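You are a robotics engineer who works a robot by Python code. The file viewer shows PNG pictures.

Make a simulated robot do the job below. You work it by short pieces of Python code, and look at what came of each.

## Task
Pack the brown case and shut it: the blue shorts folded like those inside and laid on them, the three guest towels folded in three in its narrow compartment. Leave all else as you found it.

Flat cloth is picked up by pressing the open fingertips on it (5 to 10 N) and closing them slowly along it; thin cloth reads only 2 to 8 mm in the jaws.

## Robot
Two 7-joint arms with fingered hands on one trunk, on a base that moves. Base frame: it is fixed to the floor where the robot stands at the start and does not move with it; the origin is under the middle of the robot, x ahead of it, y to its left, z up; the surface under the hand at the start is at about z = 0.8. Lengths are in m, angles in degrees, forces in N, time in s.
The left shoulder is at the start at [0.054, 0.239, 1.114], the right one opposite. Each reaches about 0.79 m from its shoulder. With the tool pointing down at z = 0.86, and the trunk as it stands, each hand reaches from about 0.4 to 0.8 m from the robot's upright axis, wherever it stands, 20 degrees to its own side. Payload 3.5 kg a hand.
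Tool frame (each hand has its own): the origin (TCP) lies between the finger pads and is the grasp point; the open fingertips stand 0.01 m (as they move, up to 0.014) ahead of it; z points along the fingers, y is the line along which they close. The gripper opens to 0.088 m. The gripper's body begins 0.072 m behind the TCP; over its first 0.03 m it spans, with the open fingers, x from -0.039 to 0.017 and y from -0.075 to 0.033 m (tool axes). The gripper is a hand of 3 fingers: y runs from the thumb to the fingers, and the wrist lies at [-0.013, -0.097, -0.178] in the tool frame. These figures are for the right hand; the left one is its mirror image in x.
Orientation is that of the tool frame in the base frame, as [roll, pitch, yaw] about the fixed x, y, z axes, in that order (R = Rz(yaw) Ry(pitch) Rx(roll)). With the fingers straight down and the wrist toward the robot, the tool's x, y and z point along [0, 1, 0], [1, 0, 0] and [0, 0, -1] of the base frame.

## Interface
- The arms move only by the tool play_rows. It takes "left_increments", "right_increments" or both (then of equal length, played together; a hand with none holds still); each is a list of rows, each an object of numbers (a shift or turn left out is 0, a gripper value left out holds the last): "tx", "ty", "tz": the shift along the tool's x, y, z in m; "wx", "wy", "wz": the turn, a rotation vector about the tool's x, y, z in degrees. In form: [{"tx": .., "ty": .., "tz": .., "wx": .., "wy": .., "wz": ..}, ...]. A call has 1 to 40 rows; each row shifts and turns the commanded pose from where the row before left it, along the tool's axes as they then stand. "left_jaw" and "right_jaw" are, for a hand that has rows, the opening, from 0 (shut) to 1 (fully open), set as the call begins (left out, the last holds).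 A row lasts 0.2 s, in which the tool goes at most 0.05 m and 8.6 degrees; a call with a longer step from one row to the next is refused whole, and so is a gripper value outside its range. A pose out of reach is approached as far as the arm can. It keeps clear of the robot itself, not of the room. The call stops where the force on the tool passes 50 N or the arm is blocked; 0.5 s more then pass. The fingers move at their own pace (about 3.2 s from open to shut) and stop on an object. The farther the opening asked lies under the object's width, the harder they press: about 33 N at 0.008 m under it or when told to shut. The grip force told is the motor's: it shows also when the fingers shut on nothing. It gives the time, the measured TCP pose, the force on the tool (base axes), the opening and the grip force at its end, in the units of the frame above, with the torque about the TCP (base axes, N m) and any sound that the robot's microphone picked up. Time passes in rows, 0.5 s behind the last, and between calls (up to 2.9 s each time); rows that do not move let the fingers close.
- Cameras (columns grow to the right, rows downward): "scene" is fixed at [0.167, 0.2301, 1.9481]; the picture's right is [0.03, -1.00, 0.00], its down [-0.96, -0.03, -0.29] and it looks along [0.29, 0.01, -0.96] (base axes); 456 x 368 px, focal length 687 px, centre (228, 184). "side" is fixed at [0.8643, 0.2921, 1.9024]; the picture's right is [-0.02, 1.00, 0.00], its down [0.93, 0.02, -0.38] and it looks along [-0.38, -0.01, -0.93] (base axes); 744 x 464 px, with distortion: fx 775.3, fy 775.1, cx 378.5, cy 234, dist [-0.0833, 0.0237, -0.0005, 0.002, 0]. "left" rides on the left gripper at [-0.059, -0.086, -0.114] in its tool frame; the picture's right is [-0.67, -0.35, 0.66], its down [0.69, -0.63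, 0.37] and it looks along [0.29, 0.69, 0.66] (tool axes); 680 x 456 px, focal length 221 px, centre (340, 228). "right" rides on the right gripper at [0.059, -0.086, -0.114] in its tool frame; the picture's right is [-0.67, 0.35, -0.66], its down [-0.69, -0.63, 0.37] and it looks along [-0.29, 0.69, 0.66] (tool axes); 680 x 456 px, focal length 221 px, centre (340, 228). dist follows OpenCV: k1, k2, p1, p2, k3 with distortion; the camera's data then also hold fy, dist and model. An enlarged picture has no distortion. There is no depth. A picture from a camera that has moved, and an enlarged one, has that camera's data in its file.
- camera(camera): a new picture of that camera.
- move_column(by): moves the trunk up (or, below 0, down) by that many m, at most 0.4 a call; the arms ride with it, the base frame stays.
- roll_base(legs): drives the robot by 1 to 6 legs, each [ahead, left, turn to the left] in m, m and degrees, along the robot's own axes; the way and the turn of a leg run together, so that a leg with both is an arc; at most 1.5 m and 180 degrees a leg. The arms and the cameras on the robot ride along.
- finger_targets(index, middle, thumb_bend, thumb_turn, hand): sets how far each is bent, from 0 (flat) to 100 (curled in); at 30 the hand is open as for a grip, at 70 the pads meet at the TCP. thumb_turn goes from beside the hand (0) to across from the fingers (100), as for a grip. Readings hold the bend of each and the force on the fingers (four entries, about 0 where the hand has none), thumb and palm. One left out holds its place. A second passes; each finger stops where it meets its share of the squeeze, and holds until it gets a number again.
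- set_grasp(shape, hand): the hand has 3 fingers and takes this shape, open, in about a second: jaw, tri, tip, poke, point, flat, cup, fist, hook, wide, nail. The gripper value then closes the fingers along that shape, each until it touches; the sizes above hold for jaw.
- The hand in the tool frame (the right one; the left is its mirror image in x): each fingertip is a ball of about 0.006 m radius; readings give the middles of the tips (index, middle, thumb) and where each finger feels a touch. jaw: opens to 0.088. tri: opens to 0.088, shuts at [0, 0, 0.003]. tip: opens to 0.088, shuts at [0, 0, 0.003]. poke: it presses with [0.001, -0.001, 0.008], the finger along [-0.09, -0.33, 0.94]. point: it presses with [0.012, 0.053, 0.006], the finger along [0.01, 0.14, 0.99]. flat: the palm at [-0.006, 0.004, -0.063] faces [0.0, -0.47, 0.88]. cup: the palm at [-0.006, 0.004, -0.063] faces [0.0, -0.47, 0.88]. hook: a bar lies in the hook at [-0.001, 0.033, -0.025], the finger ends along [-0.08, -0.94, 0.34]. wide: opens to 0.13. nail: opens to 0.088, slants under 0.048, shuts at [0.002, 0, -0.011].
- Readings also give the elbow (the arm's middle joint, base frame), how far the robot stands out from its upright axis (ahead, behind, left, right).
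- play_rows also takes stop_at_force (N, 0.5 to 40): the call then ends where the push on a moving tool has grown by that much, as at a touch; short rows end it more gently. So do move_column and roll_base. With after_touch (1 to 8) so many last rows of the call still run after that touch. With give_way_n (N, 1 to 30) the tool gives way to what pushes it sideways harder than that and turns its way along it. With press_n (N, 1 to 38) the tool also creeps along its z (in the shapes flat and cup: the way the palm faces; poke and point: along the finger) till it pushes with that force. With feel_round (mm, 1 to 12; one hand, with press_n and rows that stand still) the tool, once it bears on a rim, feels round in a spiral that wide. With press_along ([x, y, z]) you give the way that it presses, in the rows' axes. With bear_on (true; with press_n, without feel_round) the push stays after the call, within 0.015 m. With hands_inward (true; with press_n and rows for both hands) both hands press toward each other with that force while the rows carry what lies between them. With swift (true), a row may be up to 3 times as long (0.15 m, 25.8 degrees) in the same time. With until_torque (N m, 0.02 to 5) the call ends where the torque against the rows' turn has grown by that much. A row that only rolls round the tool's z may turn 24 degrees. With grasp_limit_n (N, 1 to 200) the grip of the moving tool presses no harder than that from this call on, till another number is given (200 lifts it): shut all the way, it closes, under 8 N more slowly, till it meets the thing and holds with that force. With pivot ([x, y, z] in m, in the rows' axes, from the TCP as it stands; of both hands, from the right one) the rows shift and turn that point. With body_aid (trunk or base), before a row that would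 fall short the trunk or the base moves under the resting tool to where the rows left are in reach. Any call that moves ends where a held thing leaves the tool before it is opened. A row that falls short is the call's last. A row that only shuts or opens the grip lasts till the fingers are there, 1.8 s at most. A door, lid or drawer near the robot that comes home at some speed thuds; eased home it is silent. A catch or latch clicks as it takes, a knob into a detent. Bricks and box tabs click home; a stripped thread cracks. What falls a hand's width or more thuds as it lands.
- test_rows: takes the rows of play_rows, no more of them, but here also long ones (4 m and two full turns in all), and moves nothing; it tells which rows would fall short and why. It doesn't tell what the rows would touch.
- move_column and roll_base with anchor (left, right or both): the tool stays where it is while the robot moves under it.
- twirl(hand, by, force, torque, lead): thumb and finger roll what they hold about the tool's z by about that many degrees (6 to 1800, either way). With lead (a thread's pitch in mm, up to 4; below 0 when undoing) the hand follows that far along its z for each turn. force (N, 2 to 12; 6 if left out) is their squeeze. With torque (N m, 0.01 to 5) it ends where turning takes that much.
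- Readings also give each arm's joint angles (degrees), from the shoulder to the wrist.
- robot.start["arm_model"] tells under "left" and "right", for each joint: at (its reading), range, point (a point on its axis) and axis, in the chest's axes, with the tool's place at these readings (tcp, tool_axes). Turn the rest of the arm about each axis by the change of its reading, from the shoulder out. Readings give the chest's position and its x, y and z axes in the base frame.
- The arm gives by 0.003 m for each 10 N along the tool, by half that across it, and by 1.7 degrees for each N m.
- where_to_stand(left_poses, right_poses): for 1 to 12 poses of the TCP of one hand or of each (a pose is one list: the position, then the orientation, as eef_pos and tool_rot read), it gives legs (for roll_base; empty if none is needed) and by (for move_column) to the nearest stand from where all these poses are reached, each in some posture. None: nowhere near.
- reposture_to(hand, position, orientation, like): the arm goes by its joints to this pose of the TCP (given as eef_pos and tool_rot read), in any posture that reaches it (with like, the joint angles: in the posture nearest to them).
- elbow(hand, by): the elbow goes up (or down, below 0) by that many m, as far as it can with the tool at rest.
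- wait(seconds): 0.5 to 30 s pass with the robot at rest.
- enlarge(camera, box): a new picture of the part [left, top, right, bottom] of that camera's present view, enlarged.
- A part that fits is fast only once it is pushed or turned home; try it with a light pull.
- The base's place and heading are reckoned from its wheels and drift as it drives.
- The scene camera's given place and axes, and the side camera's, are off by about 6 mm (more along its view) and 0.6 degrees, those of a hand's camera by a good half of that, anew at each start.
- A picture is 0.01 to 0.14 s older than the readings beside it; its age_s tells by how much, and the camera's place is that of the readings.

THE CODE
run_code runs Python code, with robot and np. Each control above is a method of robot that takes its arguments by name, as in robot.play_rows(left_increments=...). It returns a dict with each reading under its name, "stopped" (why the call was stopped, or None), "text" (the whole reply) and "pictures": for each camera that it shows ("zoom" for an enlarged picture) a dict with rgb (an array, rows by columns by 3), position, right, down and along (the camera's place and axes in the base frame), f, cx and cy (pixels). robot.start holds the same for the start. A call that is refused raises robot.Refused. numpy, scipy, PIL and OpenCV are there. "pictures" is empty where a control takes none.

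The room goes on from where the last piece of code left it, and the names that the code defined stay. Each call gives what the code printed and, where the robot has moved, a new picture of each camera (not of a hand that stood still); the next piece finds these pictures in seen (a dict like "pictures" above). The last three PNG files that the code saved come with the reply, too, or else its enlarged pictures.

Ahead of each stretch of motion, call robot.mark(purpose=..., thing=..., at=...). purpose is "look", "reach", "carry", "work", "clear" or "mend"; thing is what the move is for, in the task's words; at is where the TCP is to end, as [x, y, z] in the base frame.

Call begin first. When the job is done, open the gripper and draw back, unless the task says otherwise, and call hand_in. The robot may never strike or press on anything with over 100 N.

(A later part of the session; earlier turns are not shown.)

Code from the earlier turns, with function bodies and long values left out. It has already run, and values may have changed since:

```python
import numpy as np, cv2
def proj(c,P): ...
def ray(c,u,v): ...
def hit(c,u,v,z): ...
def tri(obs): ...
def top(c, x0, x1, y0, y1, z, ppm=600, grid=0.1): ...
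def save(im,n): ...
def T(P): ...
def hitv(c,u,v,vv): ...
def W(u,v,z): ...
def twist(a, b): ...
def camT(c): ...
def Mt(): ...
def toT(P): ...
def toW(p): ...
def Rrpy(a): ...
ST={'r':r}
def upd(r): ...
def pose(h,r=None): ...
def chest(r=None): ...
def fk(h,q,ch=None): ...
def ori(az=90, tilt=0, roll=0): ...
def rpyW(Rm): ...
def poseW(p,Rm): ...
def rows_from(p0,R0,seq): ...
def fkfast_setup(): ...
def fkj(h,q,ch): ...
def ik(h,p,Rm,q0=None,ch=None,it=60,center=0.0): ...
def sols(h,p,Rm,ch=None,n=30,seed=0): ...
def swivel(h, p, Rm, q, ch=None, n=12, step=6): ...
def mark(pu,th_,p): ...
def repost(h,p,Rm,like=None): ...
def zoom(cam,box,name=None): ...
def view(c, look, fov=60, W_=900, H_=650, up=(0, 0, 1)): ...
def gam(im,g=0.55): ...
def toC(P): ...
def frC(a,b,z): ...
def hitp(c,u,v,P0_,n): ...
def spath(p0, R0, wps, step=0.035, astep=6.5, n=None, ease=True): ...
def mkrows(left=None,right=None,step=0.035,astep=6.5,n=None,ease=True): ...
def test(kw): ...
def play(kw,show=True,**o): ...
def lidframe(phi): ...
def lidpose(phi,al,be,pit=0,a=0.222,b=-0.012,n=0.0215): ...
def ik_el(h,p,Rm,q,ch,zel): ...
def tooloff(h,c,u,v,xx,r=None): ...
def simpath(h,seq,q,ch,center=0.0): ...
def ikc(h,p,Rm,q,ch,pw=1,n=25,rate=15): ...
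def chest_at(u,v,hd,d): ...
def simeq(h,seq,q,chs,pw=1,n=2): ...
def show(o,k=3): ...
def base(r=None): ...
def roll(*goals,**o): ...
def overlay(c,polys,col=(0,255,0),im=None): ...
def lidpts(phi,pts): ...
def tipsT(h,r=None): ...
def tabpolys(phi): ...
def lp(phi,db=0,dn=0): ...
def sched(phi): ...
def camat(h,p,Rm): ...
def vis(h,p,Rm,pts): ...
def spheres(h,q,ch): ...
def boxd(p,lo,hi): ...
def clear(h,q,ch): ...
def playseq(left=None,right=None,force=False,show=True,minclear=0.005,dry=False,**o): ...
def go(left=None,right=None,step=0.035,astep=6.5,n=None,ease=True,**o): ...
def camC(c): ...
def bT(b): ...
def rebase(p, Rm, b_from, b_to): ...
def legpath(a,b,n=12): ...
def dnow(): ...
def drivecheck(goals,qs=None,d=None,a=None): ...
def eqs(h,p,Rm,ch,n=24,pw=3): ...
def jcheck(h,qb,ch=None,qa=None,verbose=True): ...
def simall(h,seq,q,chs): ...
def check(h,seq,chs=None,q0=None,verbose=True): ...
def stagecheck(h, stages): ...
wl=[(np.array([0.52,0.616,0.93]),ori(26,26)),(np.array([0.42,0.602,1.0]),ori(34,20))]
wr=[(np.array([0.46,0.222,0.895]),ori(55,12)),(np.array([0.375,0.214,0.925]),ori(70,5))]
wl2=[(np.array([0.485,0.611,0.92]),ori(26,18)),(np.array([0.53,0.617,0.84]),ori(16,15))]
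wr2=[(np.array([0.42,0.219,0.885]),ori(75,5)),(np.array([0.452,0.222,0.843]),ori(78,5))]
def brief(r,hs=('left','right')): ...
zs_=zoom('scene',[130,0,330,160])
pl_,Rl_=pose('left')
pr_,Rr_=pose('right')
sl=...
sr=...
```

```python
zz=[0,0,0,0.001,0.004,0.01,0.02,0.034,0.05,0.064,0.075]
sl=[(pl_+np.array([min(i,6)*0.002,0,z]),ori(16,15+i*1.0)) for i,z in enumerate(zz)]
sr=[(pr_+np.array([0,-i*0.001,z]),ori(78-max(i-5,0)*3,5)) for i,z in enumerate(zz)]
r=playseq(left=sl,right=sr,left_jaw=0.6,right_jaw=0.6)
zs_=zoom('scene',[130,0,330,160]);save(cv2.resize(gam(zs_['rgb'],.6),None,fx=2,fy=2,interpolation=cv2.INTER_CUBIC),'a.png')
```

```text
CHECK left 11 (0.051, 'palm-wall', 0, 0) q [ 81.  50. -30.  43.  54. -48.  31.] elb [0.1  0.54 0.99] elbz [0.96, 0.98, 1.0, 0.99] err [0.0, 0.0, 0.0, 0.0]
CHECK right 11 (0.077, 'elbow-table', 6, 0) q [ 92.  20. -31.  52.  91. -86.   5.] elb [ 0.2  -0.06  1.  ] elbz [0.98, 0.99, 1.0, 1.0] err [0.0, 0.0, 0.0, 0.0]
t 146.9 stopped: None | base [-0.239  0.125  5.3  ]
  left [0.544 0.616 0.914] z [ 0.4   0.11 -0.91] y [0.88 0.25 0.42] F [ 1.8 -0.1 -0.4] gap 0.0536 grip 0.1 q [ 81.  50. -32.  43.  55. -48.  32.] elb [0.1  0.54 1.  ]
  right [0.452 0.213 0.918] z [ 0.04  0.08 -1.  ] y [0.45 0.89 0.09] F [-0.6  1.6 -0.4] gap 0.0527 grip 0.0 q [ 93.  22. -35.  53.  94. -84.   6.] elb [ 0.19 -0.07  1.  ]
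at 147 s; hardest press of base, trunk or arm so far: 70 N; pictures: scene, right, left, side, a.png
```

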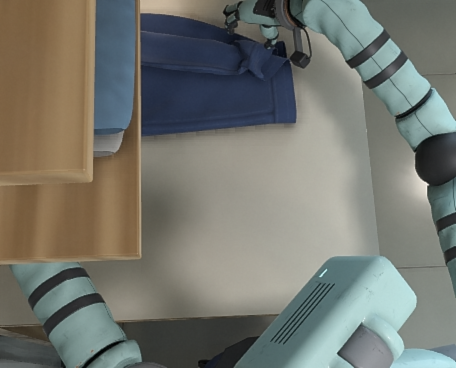

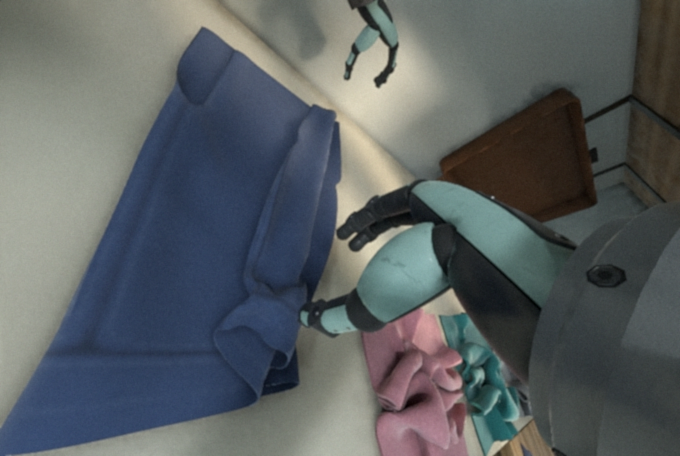

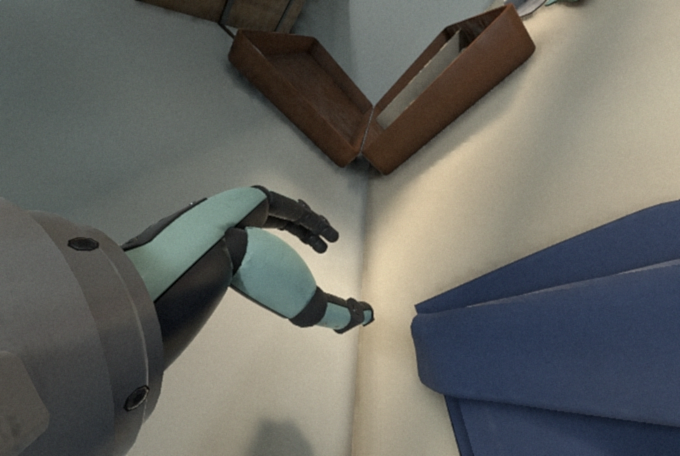

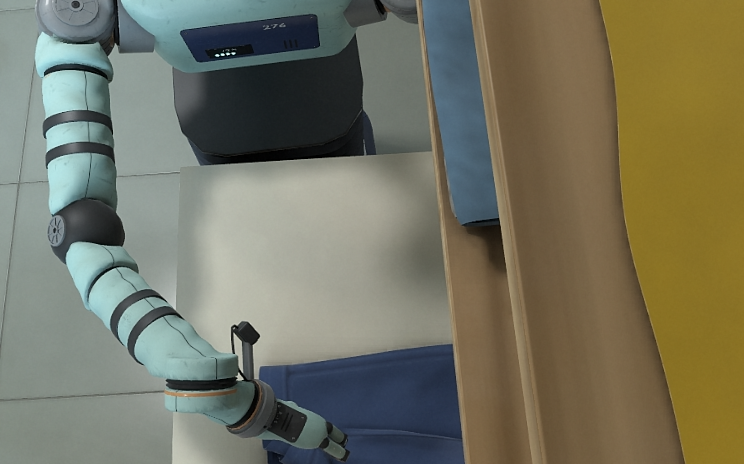

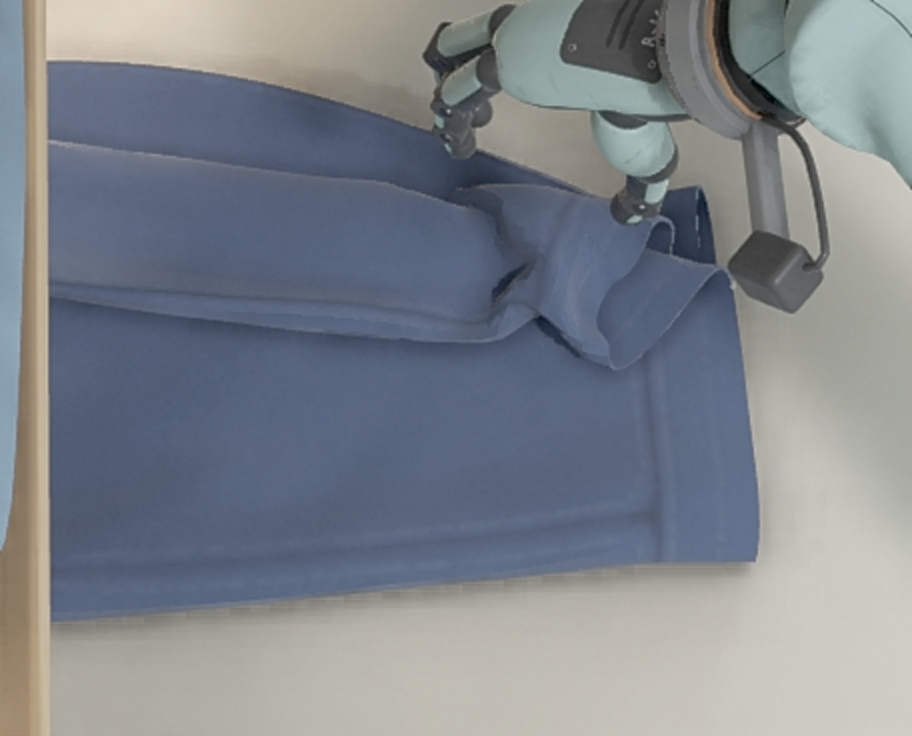

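```python
SC=camT(seen['scene']);R14=camT(seen['right']);L14=camT(seen['left']);SD=camT(seen['side'])
zr=zoom('right',[160,10,400,420]);save(gam(zr['rgb'],.6),'a.png')
zl=zoom('left',[380,250,680,456]);save(gam(zl['rgb'],.6),'b.png')
print('waist corner',tri([(zs_,612/2,367/2),(R14,213,340)]))
print('hem free edge',tri([(L14,424,385),(R14,310,106)]),'U',tri([(L14,413,322),(R14,335,113)]),'bottom corner',tri([(L14,415,306),(R14,339,124)]))
print('fold at waist',tri([(zs_,756/2,561/2),(SD,259,367)]))
save(gam(np.hstack([top(zs_,0.25,0.65,0.05,0.7,0.815,ppm=1000,grid=0.05),top(R14,0.25,0.65,0.05,0.7,0.815,ppm=1000,grid=0.05),top(L14,0.25,0.65,0.05,0.7,0.815,ppm=1000,grid=0.05)]),.6),'c.png')
```

```text
waist corner (array([0.426, 0.183, 0.791]), array([0.002, 0.002]))
hem free edge (array([0.509, 0.642, 0.803]), array([0.004, 0.004])) U (array([0.548, 0.625, 0.833]), array([0.001, 0.001])) bottom corner (array([0.575, 0.631, 0.818]), array([0.001, 0.001]))
fold at waist (array([0.333, 0.132, 0.813]), array([0.004, 0.004]))
at 147 s; hardest press of base, trunk or arm so far: 70 N; pictures: a.png, b.png, c.png
```

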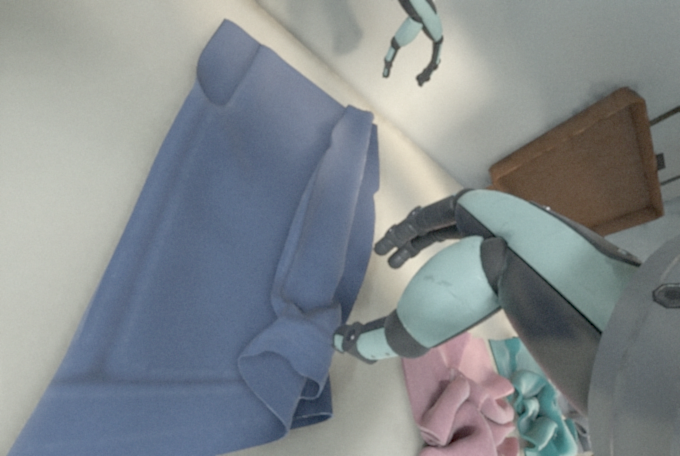

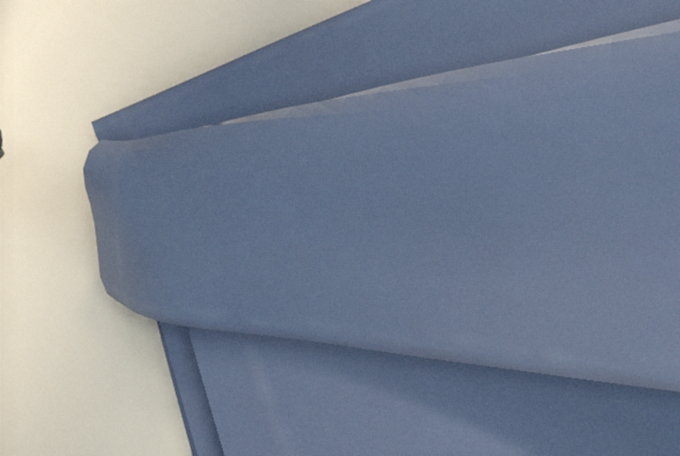

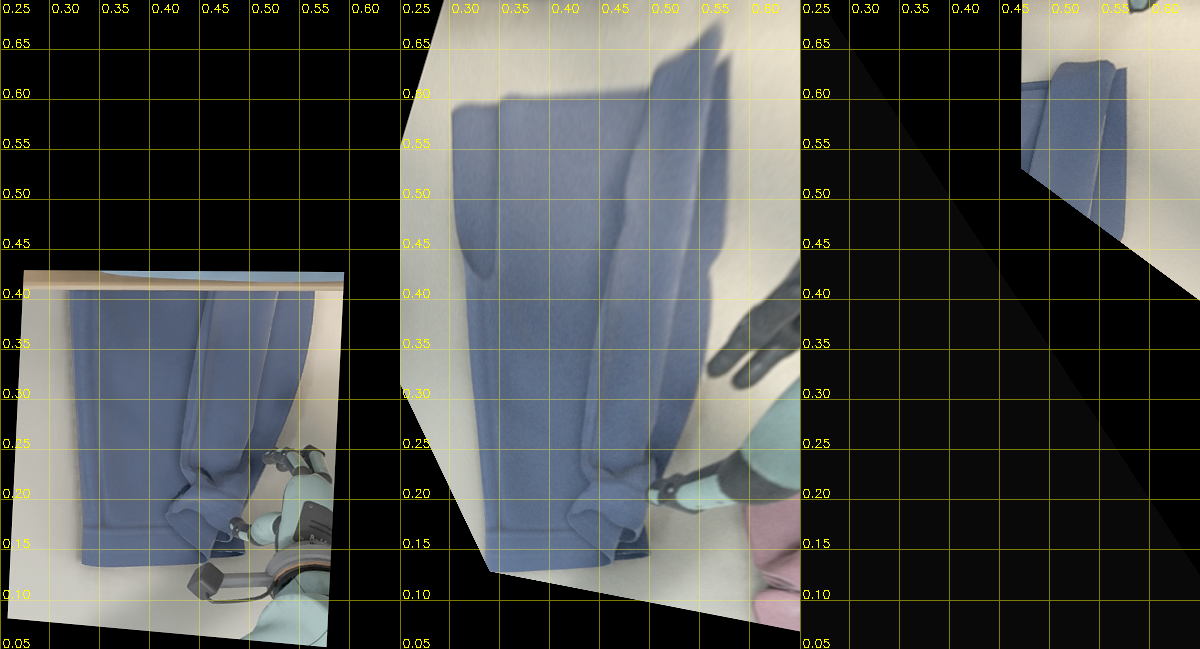

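```python
sL=np.array([0.452,0.57,0.825]);eL=np.array([0.578,0.575,0.823])
sR=np.array([0.392,0.195,0.823]);eR=np.array([0.525,0.18,0.820])
mark('mend','blue shorts',eR)
wl=[(sL+[0.01,0.01,0.045],ori(16,20)),(sL,ori(16,18))];wr=[(sR+[0.005,0,0.05],ori(50,8)),(sR,ori(45,8))]
stagecheck('left',[('rows',wl),('rows',[(eL,ori(16,30))])]);stagecheck('right',[('rows',wr),('rows',[(eR,ori(42,14))])])
r=go(left=wl,right=wr,n=12,left_jaw=0.06,right_jaw=0.06)
r=go(left=[(eL,ori(16,30))],right=[(eR,ori(42,14))],step=0.015)
zs_=zoom('scene',[130,0,330,160]);save(cv2.resize(gam(zs_['rgb'],.6),None,fx=2,fy=2,interpolation=cv2.INTER_CUBIC),'a.png')
```

```text
[5, 10] CHECK left 10 (-0.016, 'elbow-table', 4, 0) q [ 85.  34. -38.  16.  44. -20.  26.] elb [0.13 0.47 0.98] elbz [0.98, 0.98, 0.98, 0.98] err [0.0, 0.0, 0.0, 0.0]
[5, 10] CHECK right 10 (0.047, 'elbow-table', 8, 0) q [ 85.  21. -39.  44.  73. -53.   6.] elb [ 0.19 -0.07  0.96] elbz [0.93, 0.96, 0.95, 0.96] err [0.0, 0.0, 0.0, 0.0]
CHECK left 12 (-0.017, 'elbow-table', 11, 0) q [ 58.  58. -29.  78.  50. -62.  58.] elb [0.03 0.6  0.93] elbz [0.88, 0.93, 0.94, 0.93] err [0.0, 0.0, 0.0, 0.0]
Traceback (most recent call last):
  File "code83", line 7, in <module>
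    r=go(left=wl,right=wr,n=12,left_jaw=0.06,right_jaw=0.06)
  File "code46", line 30, in go
    return playseq(**seqs,**o)
  File "code46", line 16, in playseq
    if d<minclear and not dry: raise RuntimeError('clearance %s %.3f'%(h,d))
                               ^^^^^^^^^^^^^^^^^^^^^^^^^^^^^^^^^^^^^^^^^^^^^
RuntimeError: clearance left -0.017
at 147 s; hardest press of base, trunk or arm so far: 70 N; pictures: none, as the robot has not moved
```

```python
sL=np.array([0.458,0.575,0.824])
wl=[(sL+[0.01,0.01,0.045],ori(14,10)),(sL,ori(14,2))]
r=go(left=wl,right=wr,n=12,left_jaw=0.06,right_jaw=0.06)
r=go(left=[(eL,ori(16,30))],right=[(eR,ori(42,14))],step=0.015)
zs_=zoom('scene',[130,0,330,160]);save(cv2.resize(gam(zs_['rgb'],.6),None,fx=2,fy=2,interpolation=cv2.INTER_CUBIC),'a.png')
```

```text
CHECK left 12 (0.025, 'elbow-table', 11, 0) q [ 70.  53. -31.  60.  70. -75.  44.] elb [0.07 0.57 0.96] elbz [0.92, 0.96, 0.96, 0.96] err [0.0, 0.0, 0.0, 0.0]
CHECK right 12 (0.058, 'palm-table', 11, 0) q [ 75.  31. -44.  87.  68. -75.  42.] elb [ 0.17 -0.14  0.92] elbz [0.91, 0.93, 0.91, 0.92] err [0.0, 0.0, 0.0, 0.0]
t 149.7 stopped: None | base [-0.239  0.125  5.3  ]
  left [0.458 0.574 0.824] z [ 0.04  0.01 -1.  ] y [0.97 0.24 0.04] F [ 0.8 -0.6 -0.3] gap 0.0046 grip 0.0 q [ 71.  55. -34.  62.  72. -74.  46.] elb [0.06 0.58 0.97]
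  right [0.392 0.194 0.823] z [ 0.1   0.1  -0.99] y [0.7  0.7  0.14] F [0.6 0.4 1. ] gap 0.0055 grip 0.1 q [ 74.  31. -43.  88.  68. -76.  42.] elb [ 0.17 -0.14  0.92]
CHECK left 11 (0.023, 'elbow-table', 3, 0) q [ 84.  35. -38.  18.  42. -21.  29.] elb [0.13 0.47 0.98] elbz [0.97, 0.97, 0.98, 0.98] err [0.0, 0.0, 0.0, 0.0]
CHECK right 11 (0.044, 'elbow-table', 8, 0) q [ 85.  21. -39.  44.  74. -53.   6.] elb [ 0.19 -0.07  0.96] elbz [0.93, 0.95, 0.96, 0.96] err [0.0, 0.0, 0.0, 0.0]
t 152.5 stopped: None | base [-0.239  0.125  5.3  ]
  left [0.581 0.576 0.822] z [ 0.48  0.14 -0.87] y [0.83 0.24 0.5 ] F [ 0.7 -1.4  1.3] gap 0.0046 grip 0.1 q [ 85.  35. -39.  16.  44. -20.  28.] elb [0.13 0.47 0.98]
  right [0.525 0.18  0.82 ] z [ 0.18  0.16 -0.97] y [0.72 0.65 0.24] F [-1.5  1.4  0.7] gap 0.0063 grip 0.0 q [ 85.  21. -38.  45.  73. -54.   7.] elb [ 0.18 -0.07  0.96]
at 153 s; hardest press of base, trunk or arm so far: 70 N; pictures: scene, right, left, side, a.png
```

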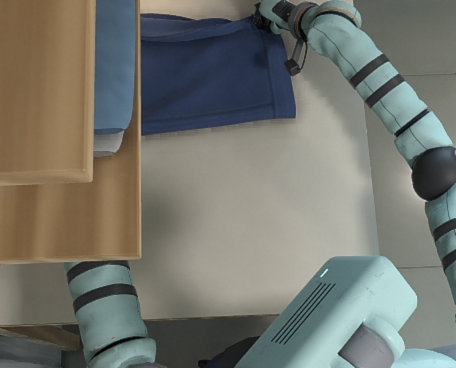

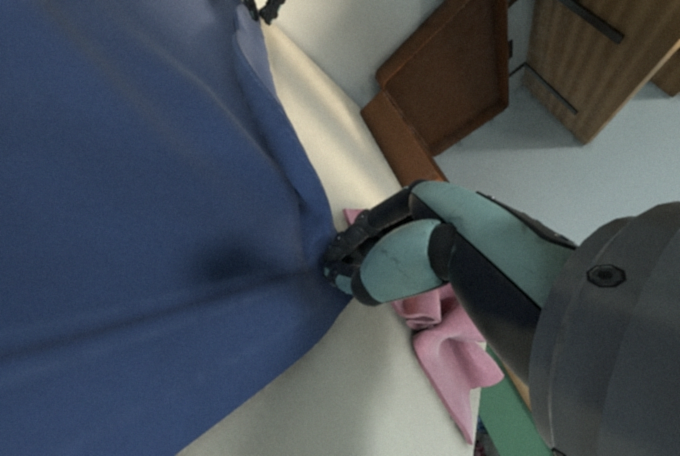

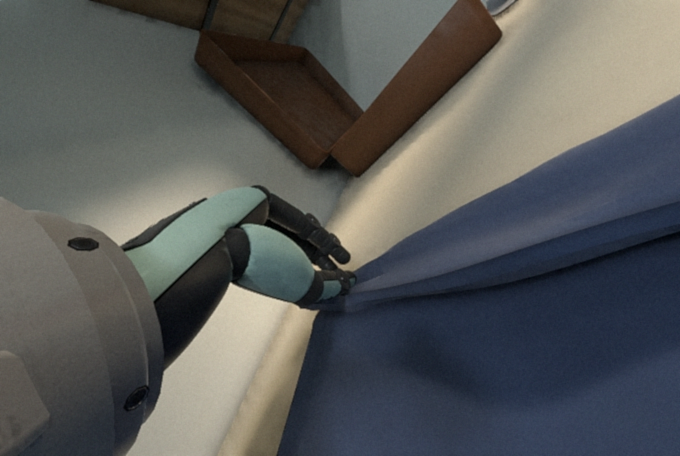

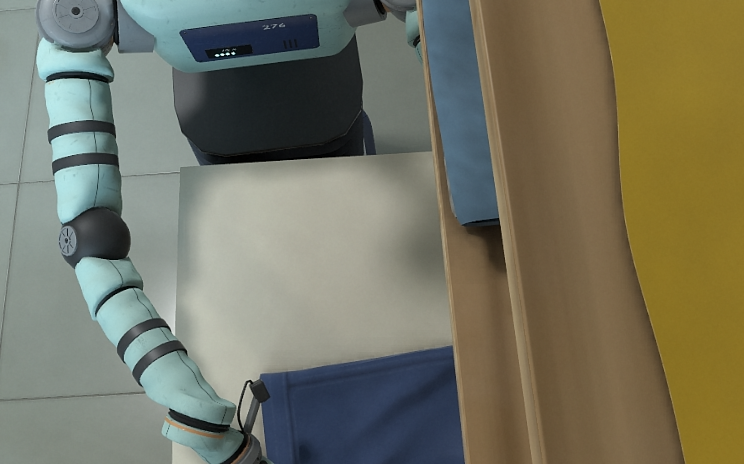

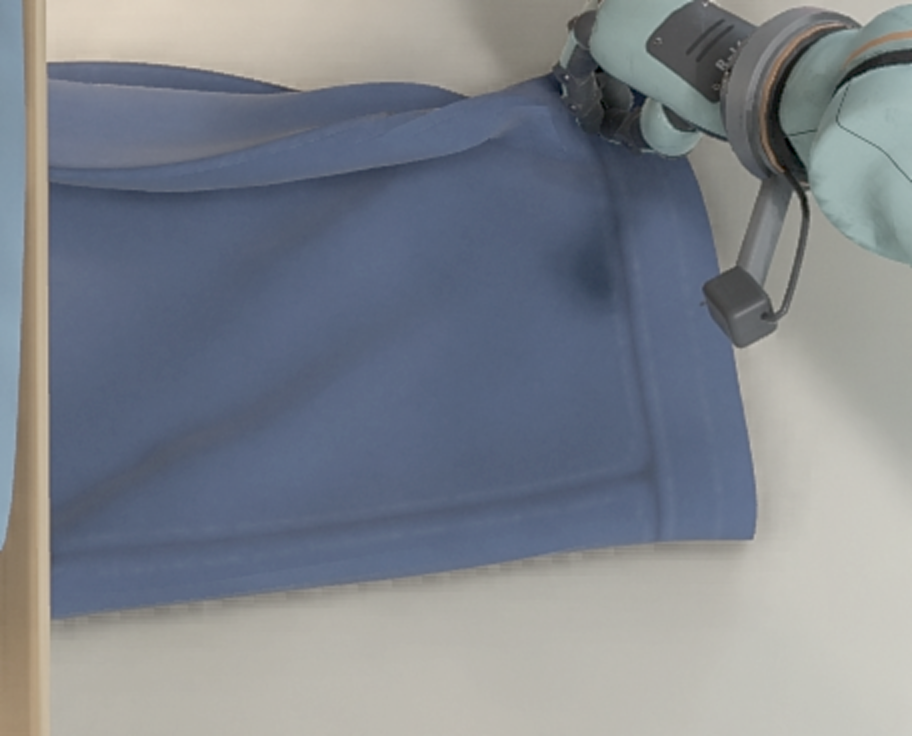

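```python
pl_,Rl_=pose('left');pr_,Rr_=pose('right')
mark('clear','blue shorts',[0.46,0.17,0.95])
r=go(left=[(pl_+[-0.002,0,0.03],Rl_),(np.array([0.52,0.53,0.94]),ori(8,12))],right=[(pr_+[0,0,0.03],Rr_),(np.array([0.47,0.17,0.95]),ori(55,8))],left_jaw=0.5,right_jaw=0.5)
SC=camT(robot.camera(camera='scene')['pictures']['scene'])
zs_=zoom('scene',[130,0,330,160]);zr=zoom('right',[130,10,400,456]);zl=zoom('left',[330,150,680,456])
save(gam(zr['rgb'],.6),'a.png');save(gam(zl['rgb'],.6),'b.png')
save(gam(np.hstack([top(zs_,0.25,0.67,0.05,0.7,0.815,ppm=1000,grid=0.05),top(zr,0.25,0.67,0.05,0.7,0.815,ppm=1000,grid=0.05),top(zl,0.25,0.67,0.05,0.7,0.815,ppm=1000,grid=0.05)]),.6),'c.png')
```

```text
CHECK left 5 (0.06, 'palm-table', 0, 3) q [ 85.  48. -30.  51.  68. -73.  36.] elb [0.11 0.53 1.01] elbz [0.98, 1.0, 1.01, 1.01] err [0.0, 0.0, 0.0, 0.0]
CHECK right 5 (0.063, 'elbow-table', 0, 0) q [ 92.  28. -33.  58.  92. -84.  12.] elb [ 0.2  -0.1   1.01] elbz [0.99, 1.0, 1.01, 1.01] err [0.0, 0.0, 0.0, 0.0]
t 154.2 stopped: None | base [-0.239  0.125  5.3  ]
  left [0.516 0.529 0.941] z [ 0.21  0.03 -0.98] y [0.97 0.13 0.21] F [ 3.3  0.5 -1.3] gap 0.0437 grip 0.1 q [ 85.  50. -34.  54.  70. -73.  38.] elb [0.1  0.54 1.02]
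  right [0.469 0.17  0.949] z [ 0.08  0.11 -0.99] y [0.57 0.81 0.14] F [ 0.2 -0.   0.9] gap 0.0433 grip 0.1 q [ 92.  29. -34.  60.  92. -84.  13.] elb [ 0.2  -0.1   1.01]
at 154 s; hardest press of base, trunk or arm so far: 70 N; pictures: scene, right, left, side, a.png, b.png, c.png
```

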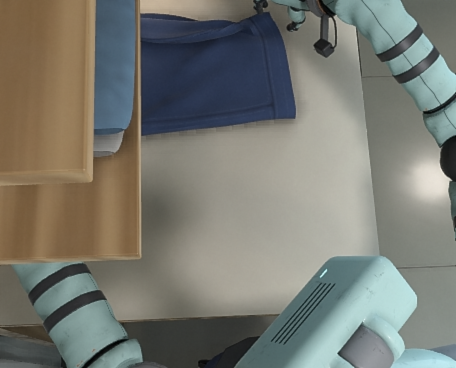

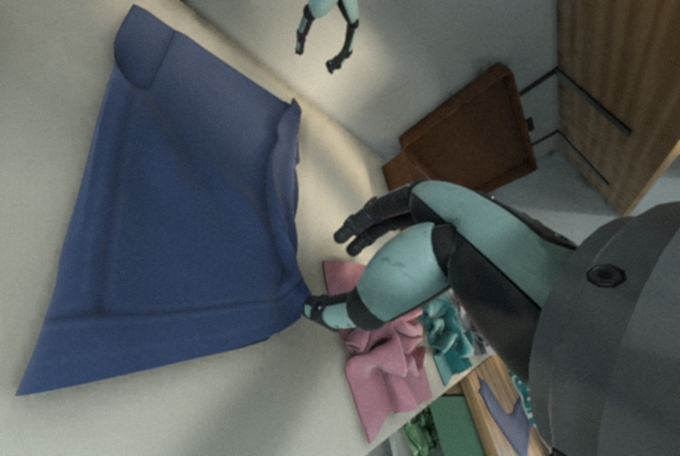

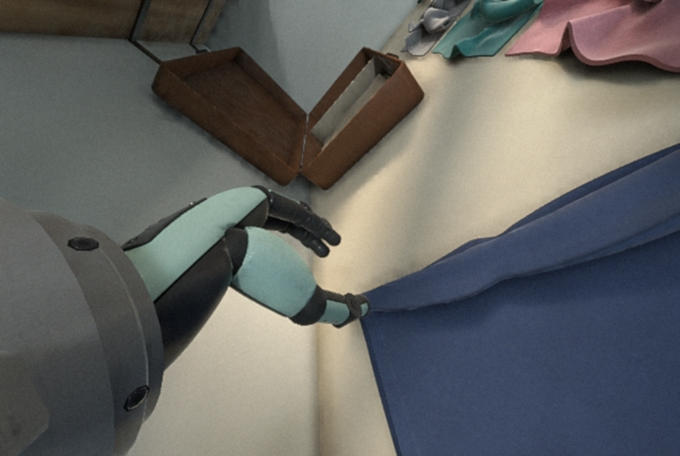

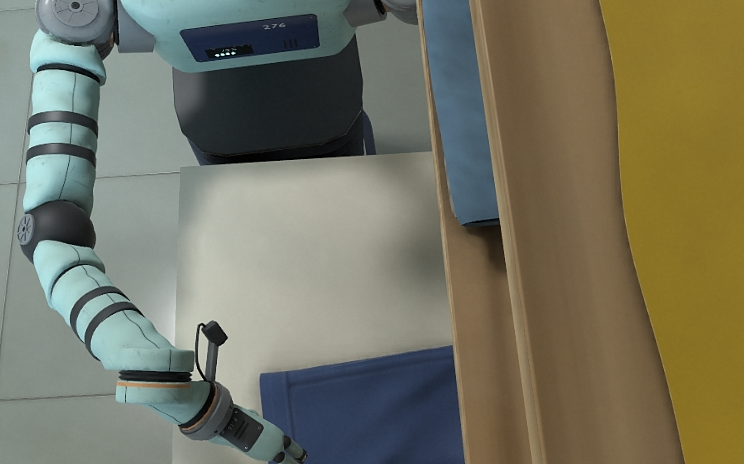

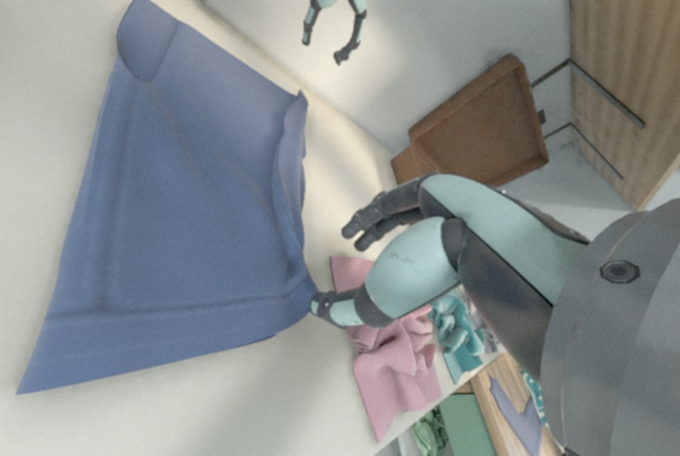

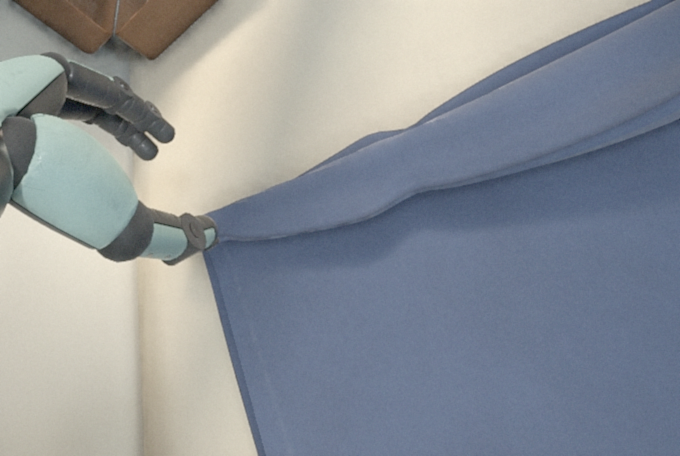

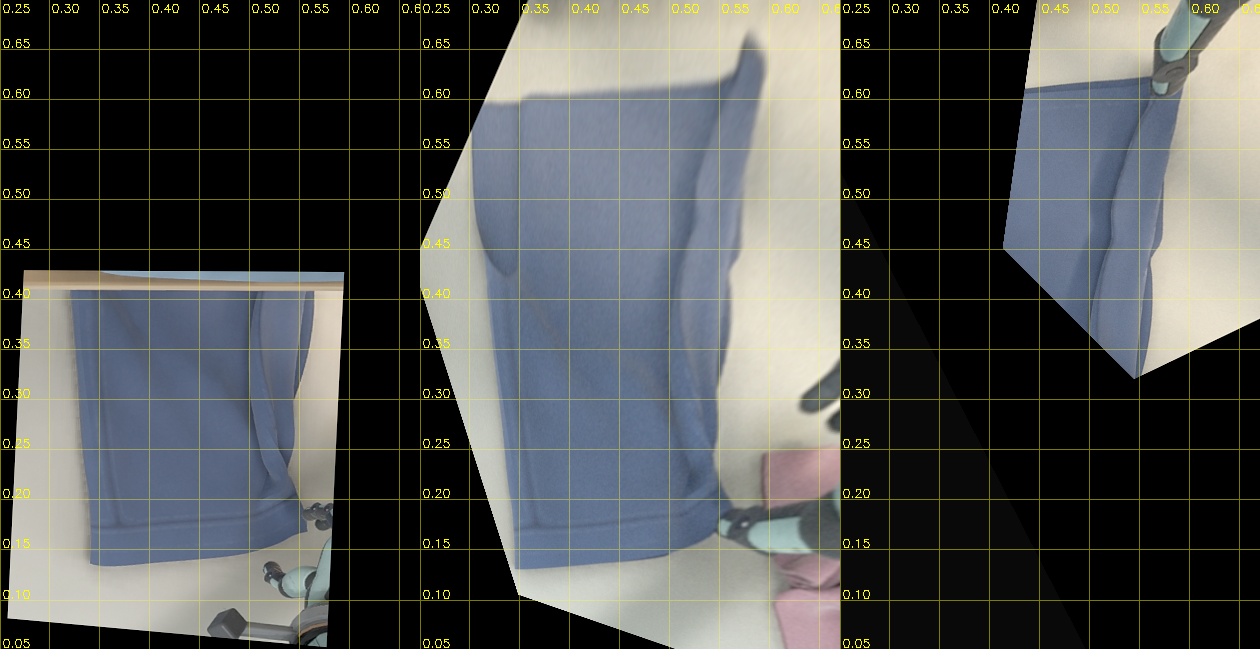

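```python
sL=np.array([0.362,0.535,0.826]);eL=sL+[-0.06,-0.007,0]
sR=np.array([0.402,0.215,0.826]);eR=sR+[-0.055,-0.006,0]
for dB in (-0.065,0.0,0.03):
  for az in (20,50,80):
    print(dB,az,end=' ')
    stagecheck('left',[('rows',[(np.array([0.44,0.53,0.90]),ori((az+8)/2,5))]),('col',dB),('rows',[(sL+[0,0,0.03],ori(az,0)),(sL,ori(az,0))]),('rows',[(eL,ori(az,0))])])
  stagecheck('right',[('rows',[(sR+[0,0,0.07],ori(60,5))]),('col',dB),('rows',[(sR,ori(70,0))]),('rows',[(eR,ori(70,0))])])
```

```text
-0.065 20 [3, 7, 11, 13] CHECK left 13 (-0.033, 'elbow-door', 12, 1) q [ 51.  78. -33. 110.  76. -86.  85.] elb [-0.04  0.65  0.99] elbz [0.97, 1.02, 0.98, 0.99] err [0.0, 0.0, 0.0, 0.0]
-0.065 50 [4, 8, 13, 15] CHECK left 15 (-0.064, 'elbow-table', 14, 0) q [  62.   72.  -43.  108.   83. -115.  128.] elb [-0.    0.63  0.99] elbz [0.83, 1.04, 0.97, 0.99] err [0.0, 0.0, 0.0, 0.0]
-0.065 80 [7, 11, 19, 21] CHECK left 21 (-0.037, 'elbow-table', 20, 0) q [  80.   69.  -63.   99.  104. -134.  169.] elb [0.04 0.61 1.03] elbz [0.86, 1.09, 1.01, 1.03] err [0.0, 0.0, 0.0, 0.0]
[4, 8, 11, 13] CHECK right 13 (0.061, 'elbow-table', 10, 0) q [ 78.  28. -44.  83.  91. -84.  18.] elb [ 0.18 -0.12  0.93] elbz [0.94, 0.94, 0.93, 0.93] err [0.0, 0.0, 0.0, 0.0]
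0.0 20 [3, 7, 11, 13] CHECK left 13 (-0.005, 'elbow-door', 12, 3) q [ 44.  65. -36.  99.  64. -79.  79.] elb [-0.05  0.63  1.01] elbz [0.95, 1.01, 1.01, 1.01] err [0.0, 0.0, 0.0, 0.0]
0.0 50 [4, 8, 13, 15] CHECK left 15 (-0.022, 'elbow-table', 14, 0) q [  49.   57.  -39.   96.   65. -108.  118.] elb [-0.02  0.6   1.  ] elbz [0.87, 0.99, 1.0, 1.0] err [0.0, 0.0, 0.0, 0.0]
0.0 80 [7, 11, 19, 21] CHECK left 21 (-0.0, 'elbow-table', 20, 1) q [  52.   44.  -31.   85.   75. -142.  153.] elb [0.01 0.55 0.96] elbz [0.91, 0.89, 0.98, 0.96] err [0.0, 0.0, 0.0, 0.0]
[4, 8, 11, 13] CHECK right 13 (0.065, 'palm-table', 11, 1) q [ 69.  20. -44.  68.  85. -74.   2.] elb [ 0.14 -0.1   0.98] elbz [0.97, 0.98, 0.98, 0.98] err [0.0, 0.0, 0.0, 0.0]
0.03 20 [3, 7, 11, 13] CHECK left 13 (0.01, 'elbow-door', 12, 2) q [ 42.  59. -38.  92.  58. -75.  75.] elb [-0.06  0.61  1.03] elbz [0.95, 1.02, 1.03, 1.03] err [0.0, 0.0, 0.0, 0.0]
0.03 50 [4, 8, 13, 15] CHECK left 15 (0.007, 'elbow-table', 14, 0) q [  46.   51.  -39.   89.   58. -103.  113.] elb [-0.03  0.58  1.01] elbz [0.9, 0.95, 1.02, 1.01] err [0.0, 0.0, 0.0, 0.0]
0.03 80 [7, 11, 19, 21] CHECK left 21 (0.013, 'elbow-table', 6, 0) q [  48.   37.  -29.   77.   61. -132.  143.] elb [0.   0.53 0.98] elbz [0.93, 0.92, 1.0, 0.98] err [0.0, 0.0, 0.0, 0.0]
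[4, 8, 11, 13] CHECK right 13 (0.057, 'palm-table', 12, 2) q [ 65.  15. -42.  58.  83. -70.  -7.] elb [ 0.12 -0.08  1.  ] elbz [1.09, 1.09, 1.09, 1.0] err [0.031, 0.031, 0.031, 0.001]
at 154 s; hardest press of base, trunk or arm so far: 70 N; pictures: none, as the robot has not moved
```

```python
sL=np.array([0.364,0.535,0.827]);eL=sL+[-0.062,-0.007,0];oL=ori(80,0);oR=ori(62,0)
sR=np.array([0.398,0.21,0.827]);eR=sR+[-0.055,-0.006,0]
dB=0.01
st=[('rows',[(np.array([0.42,0.53,0.89]),ori(45,5))]),('col',dB),('rows',[(sL+[0,0,0.03],oL),(sL,oL)]),('rows',[(eL,oL)])]
stagecheck('left',st);stagecheck('right',[('rows',[(sR+[0,0,0.06],oR)]),('col',dB),('rows',[(sR,oR)]),('rows',[(eR,oR)])])
mark('mend','blue shorts',sL)
r=go(left=st[0][1],right=[(sR+[0,0,0.06],oR)],left_jaw=0.7,right_jaw=0.6)
r=upd(robot.move_column(by=float(dB-dnow()),anchor='both'));brief(r)
r=go(left=st[2][1],right=[(sR,oR)],minclear=-0.005,step=0.02)
```

```text
[7, 11, 19, 22] CHECK left 22 (-0.006, 'elbow-table', 6, 0) q [  51.   42.  -30.   83.   70. -139.  150.] elb [0.01 0.54 0.97] elbz [0.92, 0.91, 0.99, 0.97] err [0.0, 0.0, 0.0, 0.0]
[4, 8, 10, 12] CHECK right 12 (0.066, 'palm-table', 11, 1) q [ 66.  21. -46.  71.  78. -71.  12.] elb [ 0.13 -0.11  0.98] elbz [0.97, 0.99, 0.98, 0.98] err [0.0, 0.0, 0.0, 0.0]
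CHECK left 7 (-0.006, 'elbow-table', 6, 0) q [  75.   55.  -37.   81.   70. -113.  104.] elb [0.08 0.57 0.98] elbz [0.89, 1.0, 0.98, 0.98] err [0.0, 0.0, 0.0, 0.0]
Traceback (most recent call last):
  File "code87", line 8, in <module>
    r=go(left=st[0][1],right=[(sR+[0,0,0.06],oR)],left_jaw=0.7,right_jaw=0.6)
  File "code46", line 30, in go
    return playseq(**seqs,**o)
  File "code46", line 16, in playseq
    if d<minclear and not dry: raise RuntimeError('clearance %s %.3f'%(h,d))
                               ^^^^^^^^^^^^^^^^^^^^^^^^^^^^^^^^^^^^^^^^^^^^^
RuntimeError: clearance left -0.006
at 154 s; hardest press of base, trunk or arm so far: 70 N; pictures: none, as the robot has not moved
```

```python
def check(h,seq,chs=None,q0=None,verbose=True):
    worst=(9,'',0,0);ends=[];chs=chs if chs is not None else chest()
    q=np.array(q0 if q0 is not None else ST['r'][h+'_joint angles'],float)
    for k,o in enumerate(simall(h,seq,q,chs)):
        for i,x in enumerate(o):
            d,nm=clear(h,x[0],chs[i] if isinstance(chs,list) else chs)
            if k==0 and nm.startswith(('elbow','upper','fore')): d+=0.03
            if d<worst[0]:worst=(round(float(d),3),nm,i,k)
        ends.append((np.round(o[-1][0]),o[-1][3][3],round(max(x[1] for x in o),3)))
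    if verbose: print('CHECK',h,len(seq),worst,'q',ends[3][0],'elbz',[round(float(e[1][2]),2) for e in ends],'err',[float(e[2]) for e in ends])
    return worst[0],ends
r=go(left=st[0][1],right=[(sR+[0,0,0.06],oR)],left_jaw=0.7,right_jaw=0.6)
r=upd(robot.move_column(by=float(dB-dnow()),anchor='both'));brief(r)
r=go(left=st[2][1],right=[(sR,oR)],step=0.02)
```

```text
CHECK left 7 (0.024, 'elbow-table', 6, 0) q [  75.   55.  -37.   81.   70. -113.  104.] elbz [0.89, 1.0, 0.98, 0.98] err [0.0, 0.0, 0.0, 0.0]
CHECK right 7 (0.105, 'elbow-table', 6, 2) q [ 87.  26. -40.  71.  93. -88.  21.] elbz [0.97, 0.98, 0.97, 0.98] err [0.0, 0.0, 0.0, 0.0]
t 156.5 stopped: None | base [-0.239  0.125  5.3  ]
  left [0.42  0.53  0.889] z [ 0.06  0.06 -1.  ] y [0.7  0.71 0.09] F [ 1.2  2.5 -0.3] gap 0.0624 grip 0.0 q [  76.   55.  -37.   81.   71. -114.  105.] elb [0.07 0.57 0.99]
  right [0.398 0.21  0.888] z [-0.    0.01 -1.  ] y [0.47 0.88 0.01] F [1.1 0.4 0.5] gap 0.051 grip 0.1 q [ 87.  26. -40.  72.  93. -88.  21.] elb [ 0.19 -0.1   0.98]
t 158.4 stopped: None | base [-0.239  0.125  5.3  ]
  left [0.421 0.53  0.888] z [ 0.06  0.06 -1.  ] y [0.7  0.71 0.09] F [-0.1 -1.4  0.4] gap 0.0624 grip 0.1 q [ 68.  46. -45.  66.  58. -94.  98.] elb [0.05 0.54 1.05]
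  right [0.399 0.211 0.886] z [-0.    0.01 -1.  ] y [0.47 0.88 0.  ] F [0.3 1.1 0.4] gap 0.051 grip 0.0 q [ 78.  18. -43.  55.  88. -74.   4.] elb [ 0.15 -0.07  1.04]
CHECK left 8 (0.05, 'elbow-table', 7, 1) q [  63.   38.  -39.   61.   63. -121.  137.] elbz [0.95, 0.94, 1.01, 1.01] err [0.0, 0.0, 0.0, 0.0]
CHECK right 8 (0.066, 'palm-table', 7, 3) q [ 74.  14. -43.  48.  83. -67.  -4.] elbz [0.99, 1.01, 1.01, 1.01] err [0.0, 0.0, 0.0, 0.0]
t 160.4 stopped: None | base [-0.239  0.125  5.3  ]
  left [0.364 0.535 0.828] z [ 0. -0. -1.] y [ 0.17  0.98 -0.  ] F [ 0.8 -1.  -0.2] gap 0.0624 grip 0.0 q [  63.   39.  -40.   62.   65. -122.  139.] elb [0.05 0.52 1.01]
  right [0.398 0.209 0.828] z [ 0.   -0.01 -1.  ] y [ 0.47  0.88 -0.01] F [0.7 0.8 2.1] gap 0.051 grip 0.1 q [ 74.  15. -44.  50.  84. -68.  -3.] elb [ 0.14 -0.07  1.01]
at 160 s; hardest press of base, trunk or arm so far: 70 N; pictures: scene, right, left, side
```

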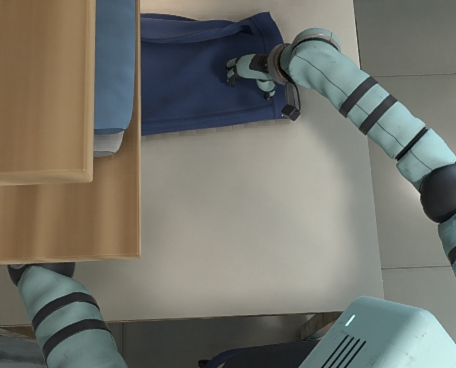

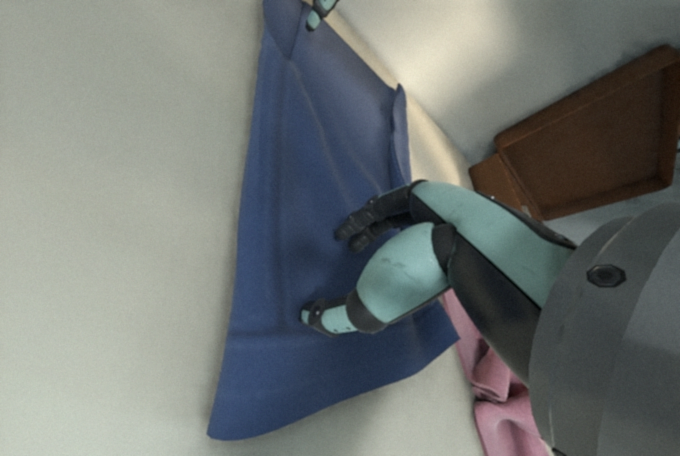

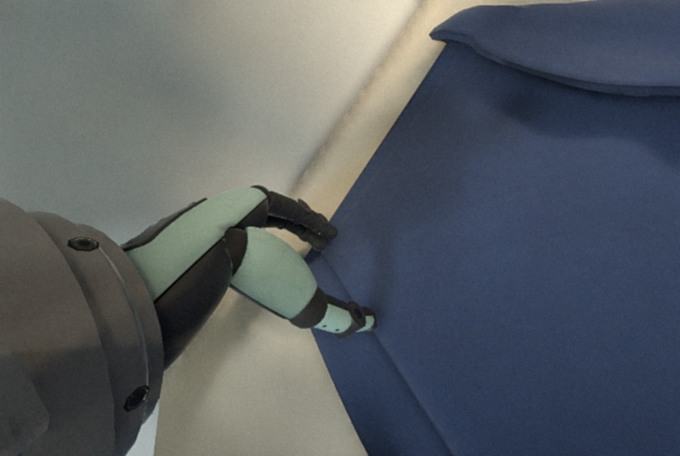

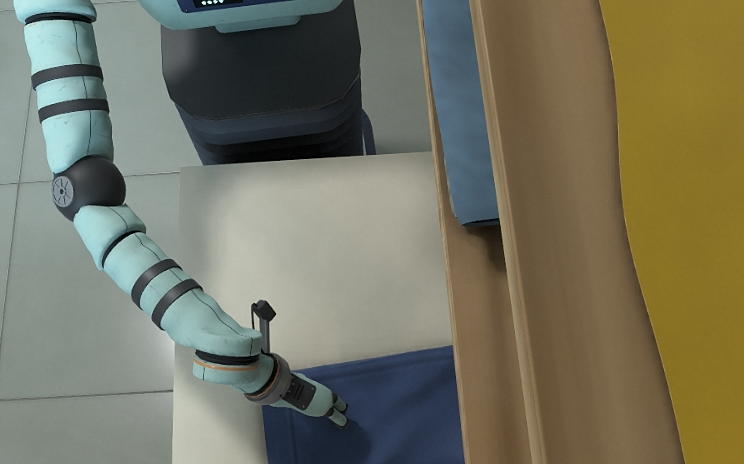

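```python
mark('mend','blue shorts',eL)
zt_=0.8165
r=go(left=[(np.array([*sL[:2],zt_]),oL)],right=[(np.array([*sR[:2],zt_]),oR)],step=0.004,stop_at_force=5)
zl_=pose('left')[0][2];zr_=pose('right')[0][2]
r=go(left=[(np.array([*(sL*0.45+eL*0.55)[:2],zl_]),oL)],right=[(np.array([*(sR*0.45+eR*0.55)[:2],zr_]),oR)],step=0.006)
```

```text
CHECK left 4 (0.056, 'palm-table', 3, 3) q [  63.   38.  -39.   60.   61. -119.  136.] elbz [0.94, 0.96, 1.01, 1.0] err [0.0, 0.0, 0.0, 0.0]
CHECK right 4 (0.056, 'palm-table', 3, 3) q [ 74.  14. -43.  46.  83. -66.  -6.] elbz [0.99, 1.01, 1.01, 1.01] err [0.0, 0.0, 0.0, 0.0]
t 161.7 stopped: None | base [-0.239  0.125  5.3  ]
  left [0.364 0.535 0.817] z [ 0. -0. -1.] y [ 0.17  0.98 -0.  ] F [-1.1 -0.8  0.8] gap 0.0624 grip 0.0 q [  63.   39.  -40.   61.   64. -120.  138.] elb [0.05 0.51 1.  ]
  right [0.398 0.21  0.817] z [ 0.  0. -1.] y [0.47 0.88 0.  ] F [1.8 1.2 1.5] gap 0.051 grip 0.2 q [ 73.  15. -44.  48.  83. -66.  -5.] elb [ 0.14 -0.06  1.01]
CHECK left 7 (0.02, 'elbow-table', 6, 1) q [  55.   40.  -33.   73.   65. -130.  143.] elbz [0.92, 0.91, 0.99, 0.98] err [0.0, 0.0, 0.0, 0.0]
CHECK right 7 (0.055, 'palm-table', 0, 0) q [ 69.  18. -46.  61.  80. -68.   5.] elbz [0.97, 0.99, 0.99, 0.99] err [0.0, 0.0, 0.0, 0.0]
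t 163.5 stopped: None | base [-0.239  0.125  5.3  ]
  left [0.33  0.532 0.817] z [-0.  0. -1.] y [0.18 0.98 0.  ] F [ 0.8 -0.5  0.1] gap 0.0624 grip 0.1 q [  57.   43.  -39.   74.   70. -128.  146.] elb [0.03 0.54 0.99]
  right [0.368 0.207 0.817] z [ 0.  0. -1.] y [0.47 0.88 0.  ] F [2.6 1.5 0.1] gap 0.0286 grip 3.4 q [ 69.  19. -46.  62.  80. -68.   5.] elb [ 0.13 -0.09  0.99]
at 164 s; hardest press of base, trunk or arm so far: 70 N; pictures: scene, right, left, side
```

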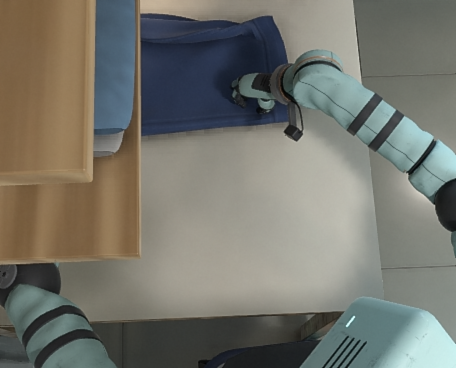

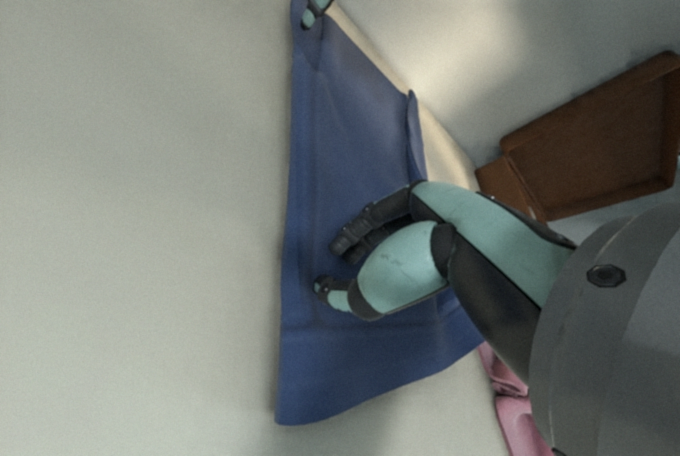

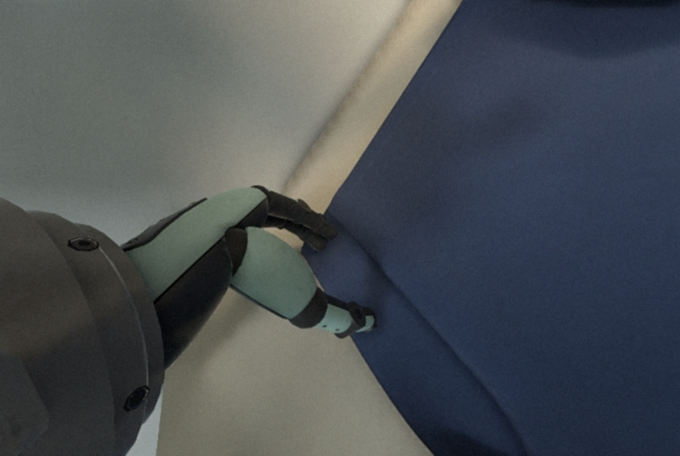

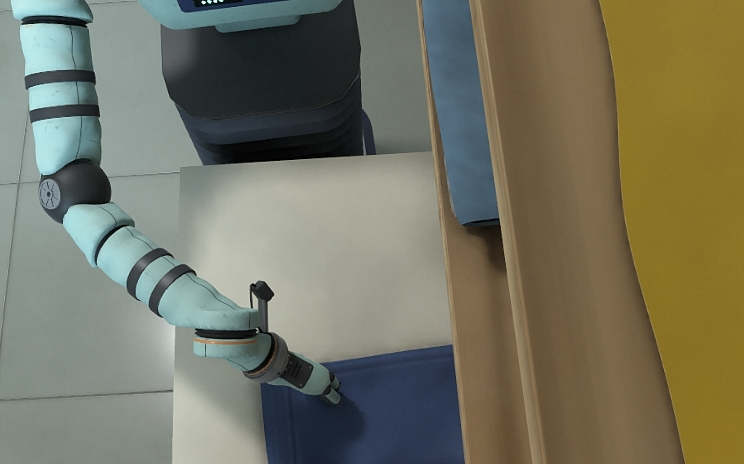

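```python
pl_=pose('left')[0]
mark('mend','blue shorts',eL)
r=go(left=[(pl_+[0.004,0,0.015],oL),(sL+[0,0,0.005],oL),(np.array([*sL[:2],0.817]),oL)],step=0.012)
r=play({'left_increments':[{}]*7,'right_increments':[{}]*7},press_n=4)
def shift_rows(h,d,n):
    Rm=pose(h)[1];v=Rm.T@np.array(d,float)/n
    return [dict(tx=float(v[0]),ty=float(v[1]),tz=float(v[2])) for _ in range(n)]
r=play({'left_increments':shift_rows('left',[-0.04,-0.004,0],8),'right_increments':shift_rows('right',[-0.025,-0.002,0],8)},press_n=4)
```

```text
CHECK left 6 (0.055, 'elbow-table', 5, 1) q [  63.   38.  -39.   60.   62. -119.  136.] elbz [0.95, 0.95, 1.01, 1.0] err [0.0, 0.0, 0.0, 0.0]
t 165.5 stopped: None | base [-0.239  0.125  5.3  ]
  left [0.364 0.534 0.817] z [-0.  0. -1.] y [0.18 0.98 0.  ] F [-0.4 -1.   0.9] gap 0.0624 grip 0.1 q [  63.   39.  -41.   61.   64. -120.  138.] elb [0.05 0.51 1.01]
t 167.0 stopped: None | base [-0.239  0.125  5.3  ]
  left [0.364 0.534 0.813] z [-0.    0.01 -1.  ] y [0.18 0.98 0.01] F [1.2 0.1 3.9] gap 0.0626 grip 0.1 q [  63.   38.  -42.   60.   63. -118.  138.] elb [0.05 0.51 1.01]
  right [0.368 0.206 0.814] z [ 0.  0. -1.] y [0.47 0.88 0.  ] F [0.8 1.6 3.7] gap 0.0225 grip 0.8 q [ 69.  19. -46.  61.  80. -68.   5.] elb [ 0.13 -0.09  0.99]
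t 169.1 stopped: None | base [-0.239  0.125  5.3  ]
  left [0.324 0.53  0.812] z [ 0.    0.01 -1.  ] y [0.18 0.98 0.01] F [2.4 0.4 5.4] gap 0.0544 grip 6.1 q [  56.   42.  -38.   76.   68. -129.  147.] elb [0.02 0.54 0.99]
  right [0.343 0.204 0.814] z [ 0.  0. -1.] y [0.47 0.88 0.  ] F [3.  0.9 3.5] gap 0.0231 grip 0.5 q [ 66.  21. -47.  71.  77. -70.  11.] elb [ 0.12 -0.11  0.98]
at 169 s; hardest press of base, trunk or arm so far: 70 N; pictures: scene, right, left, side
```

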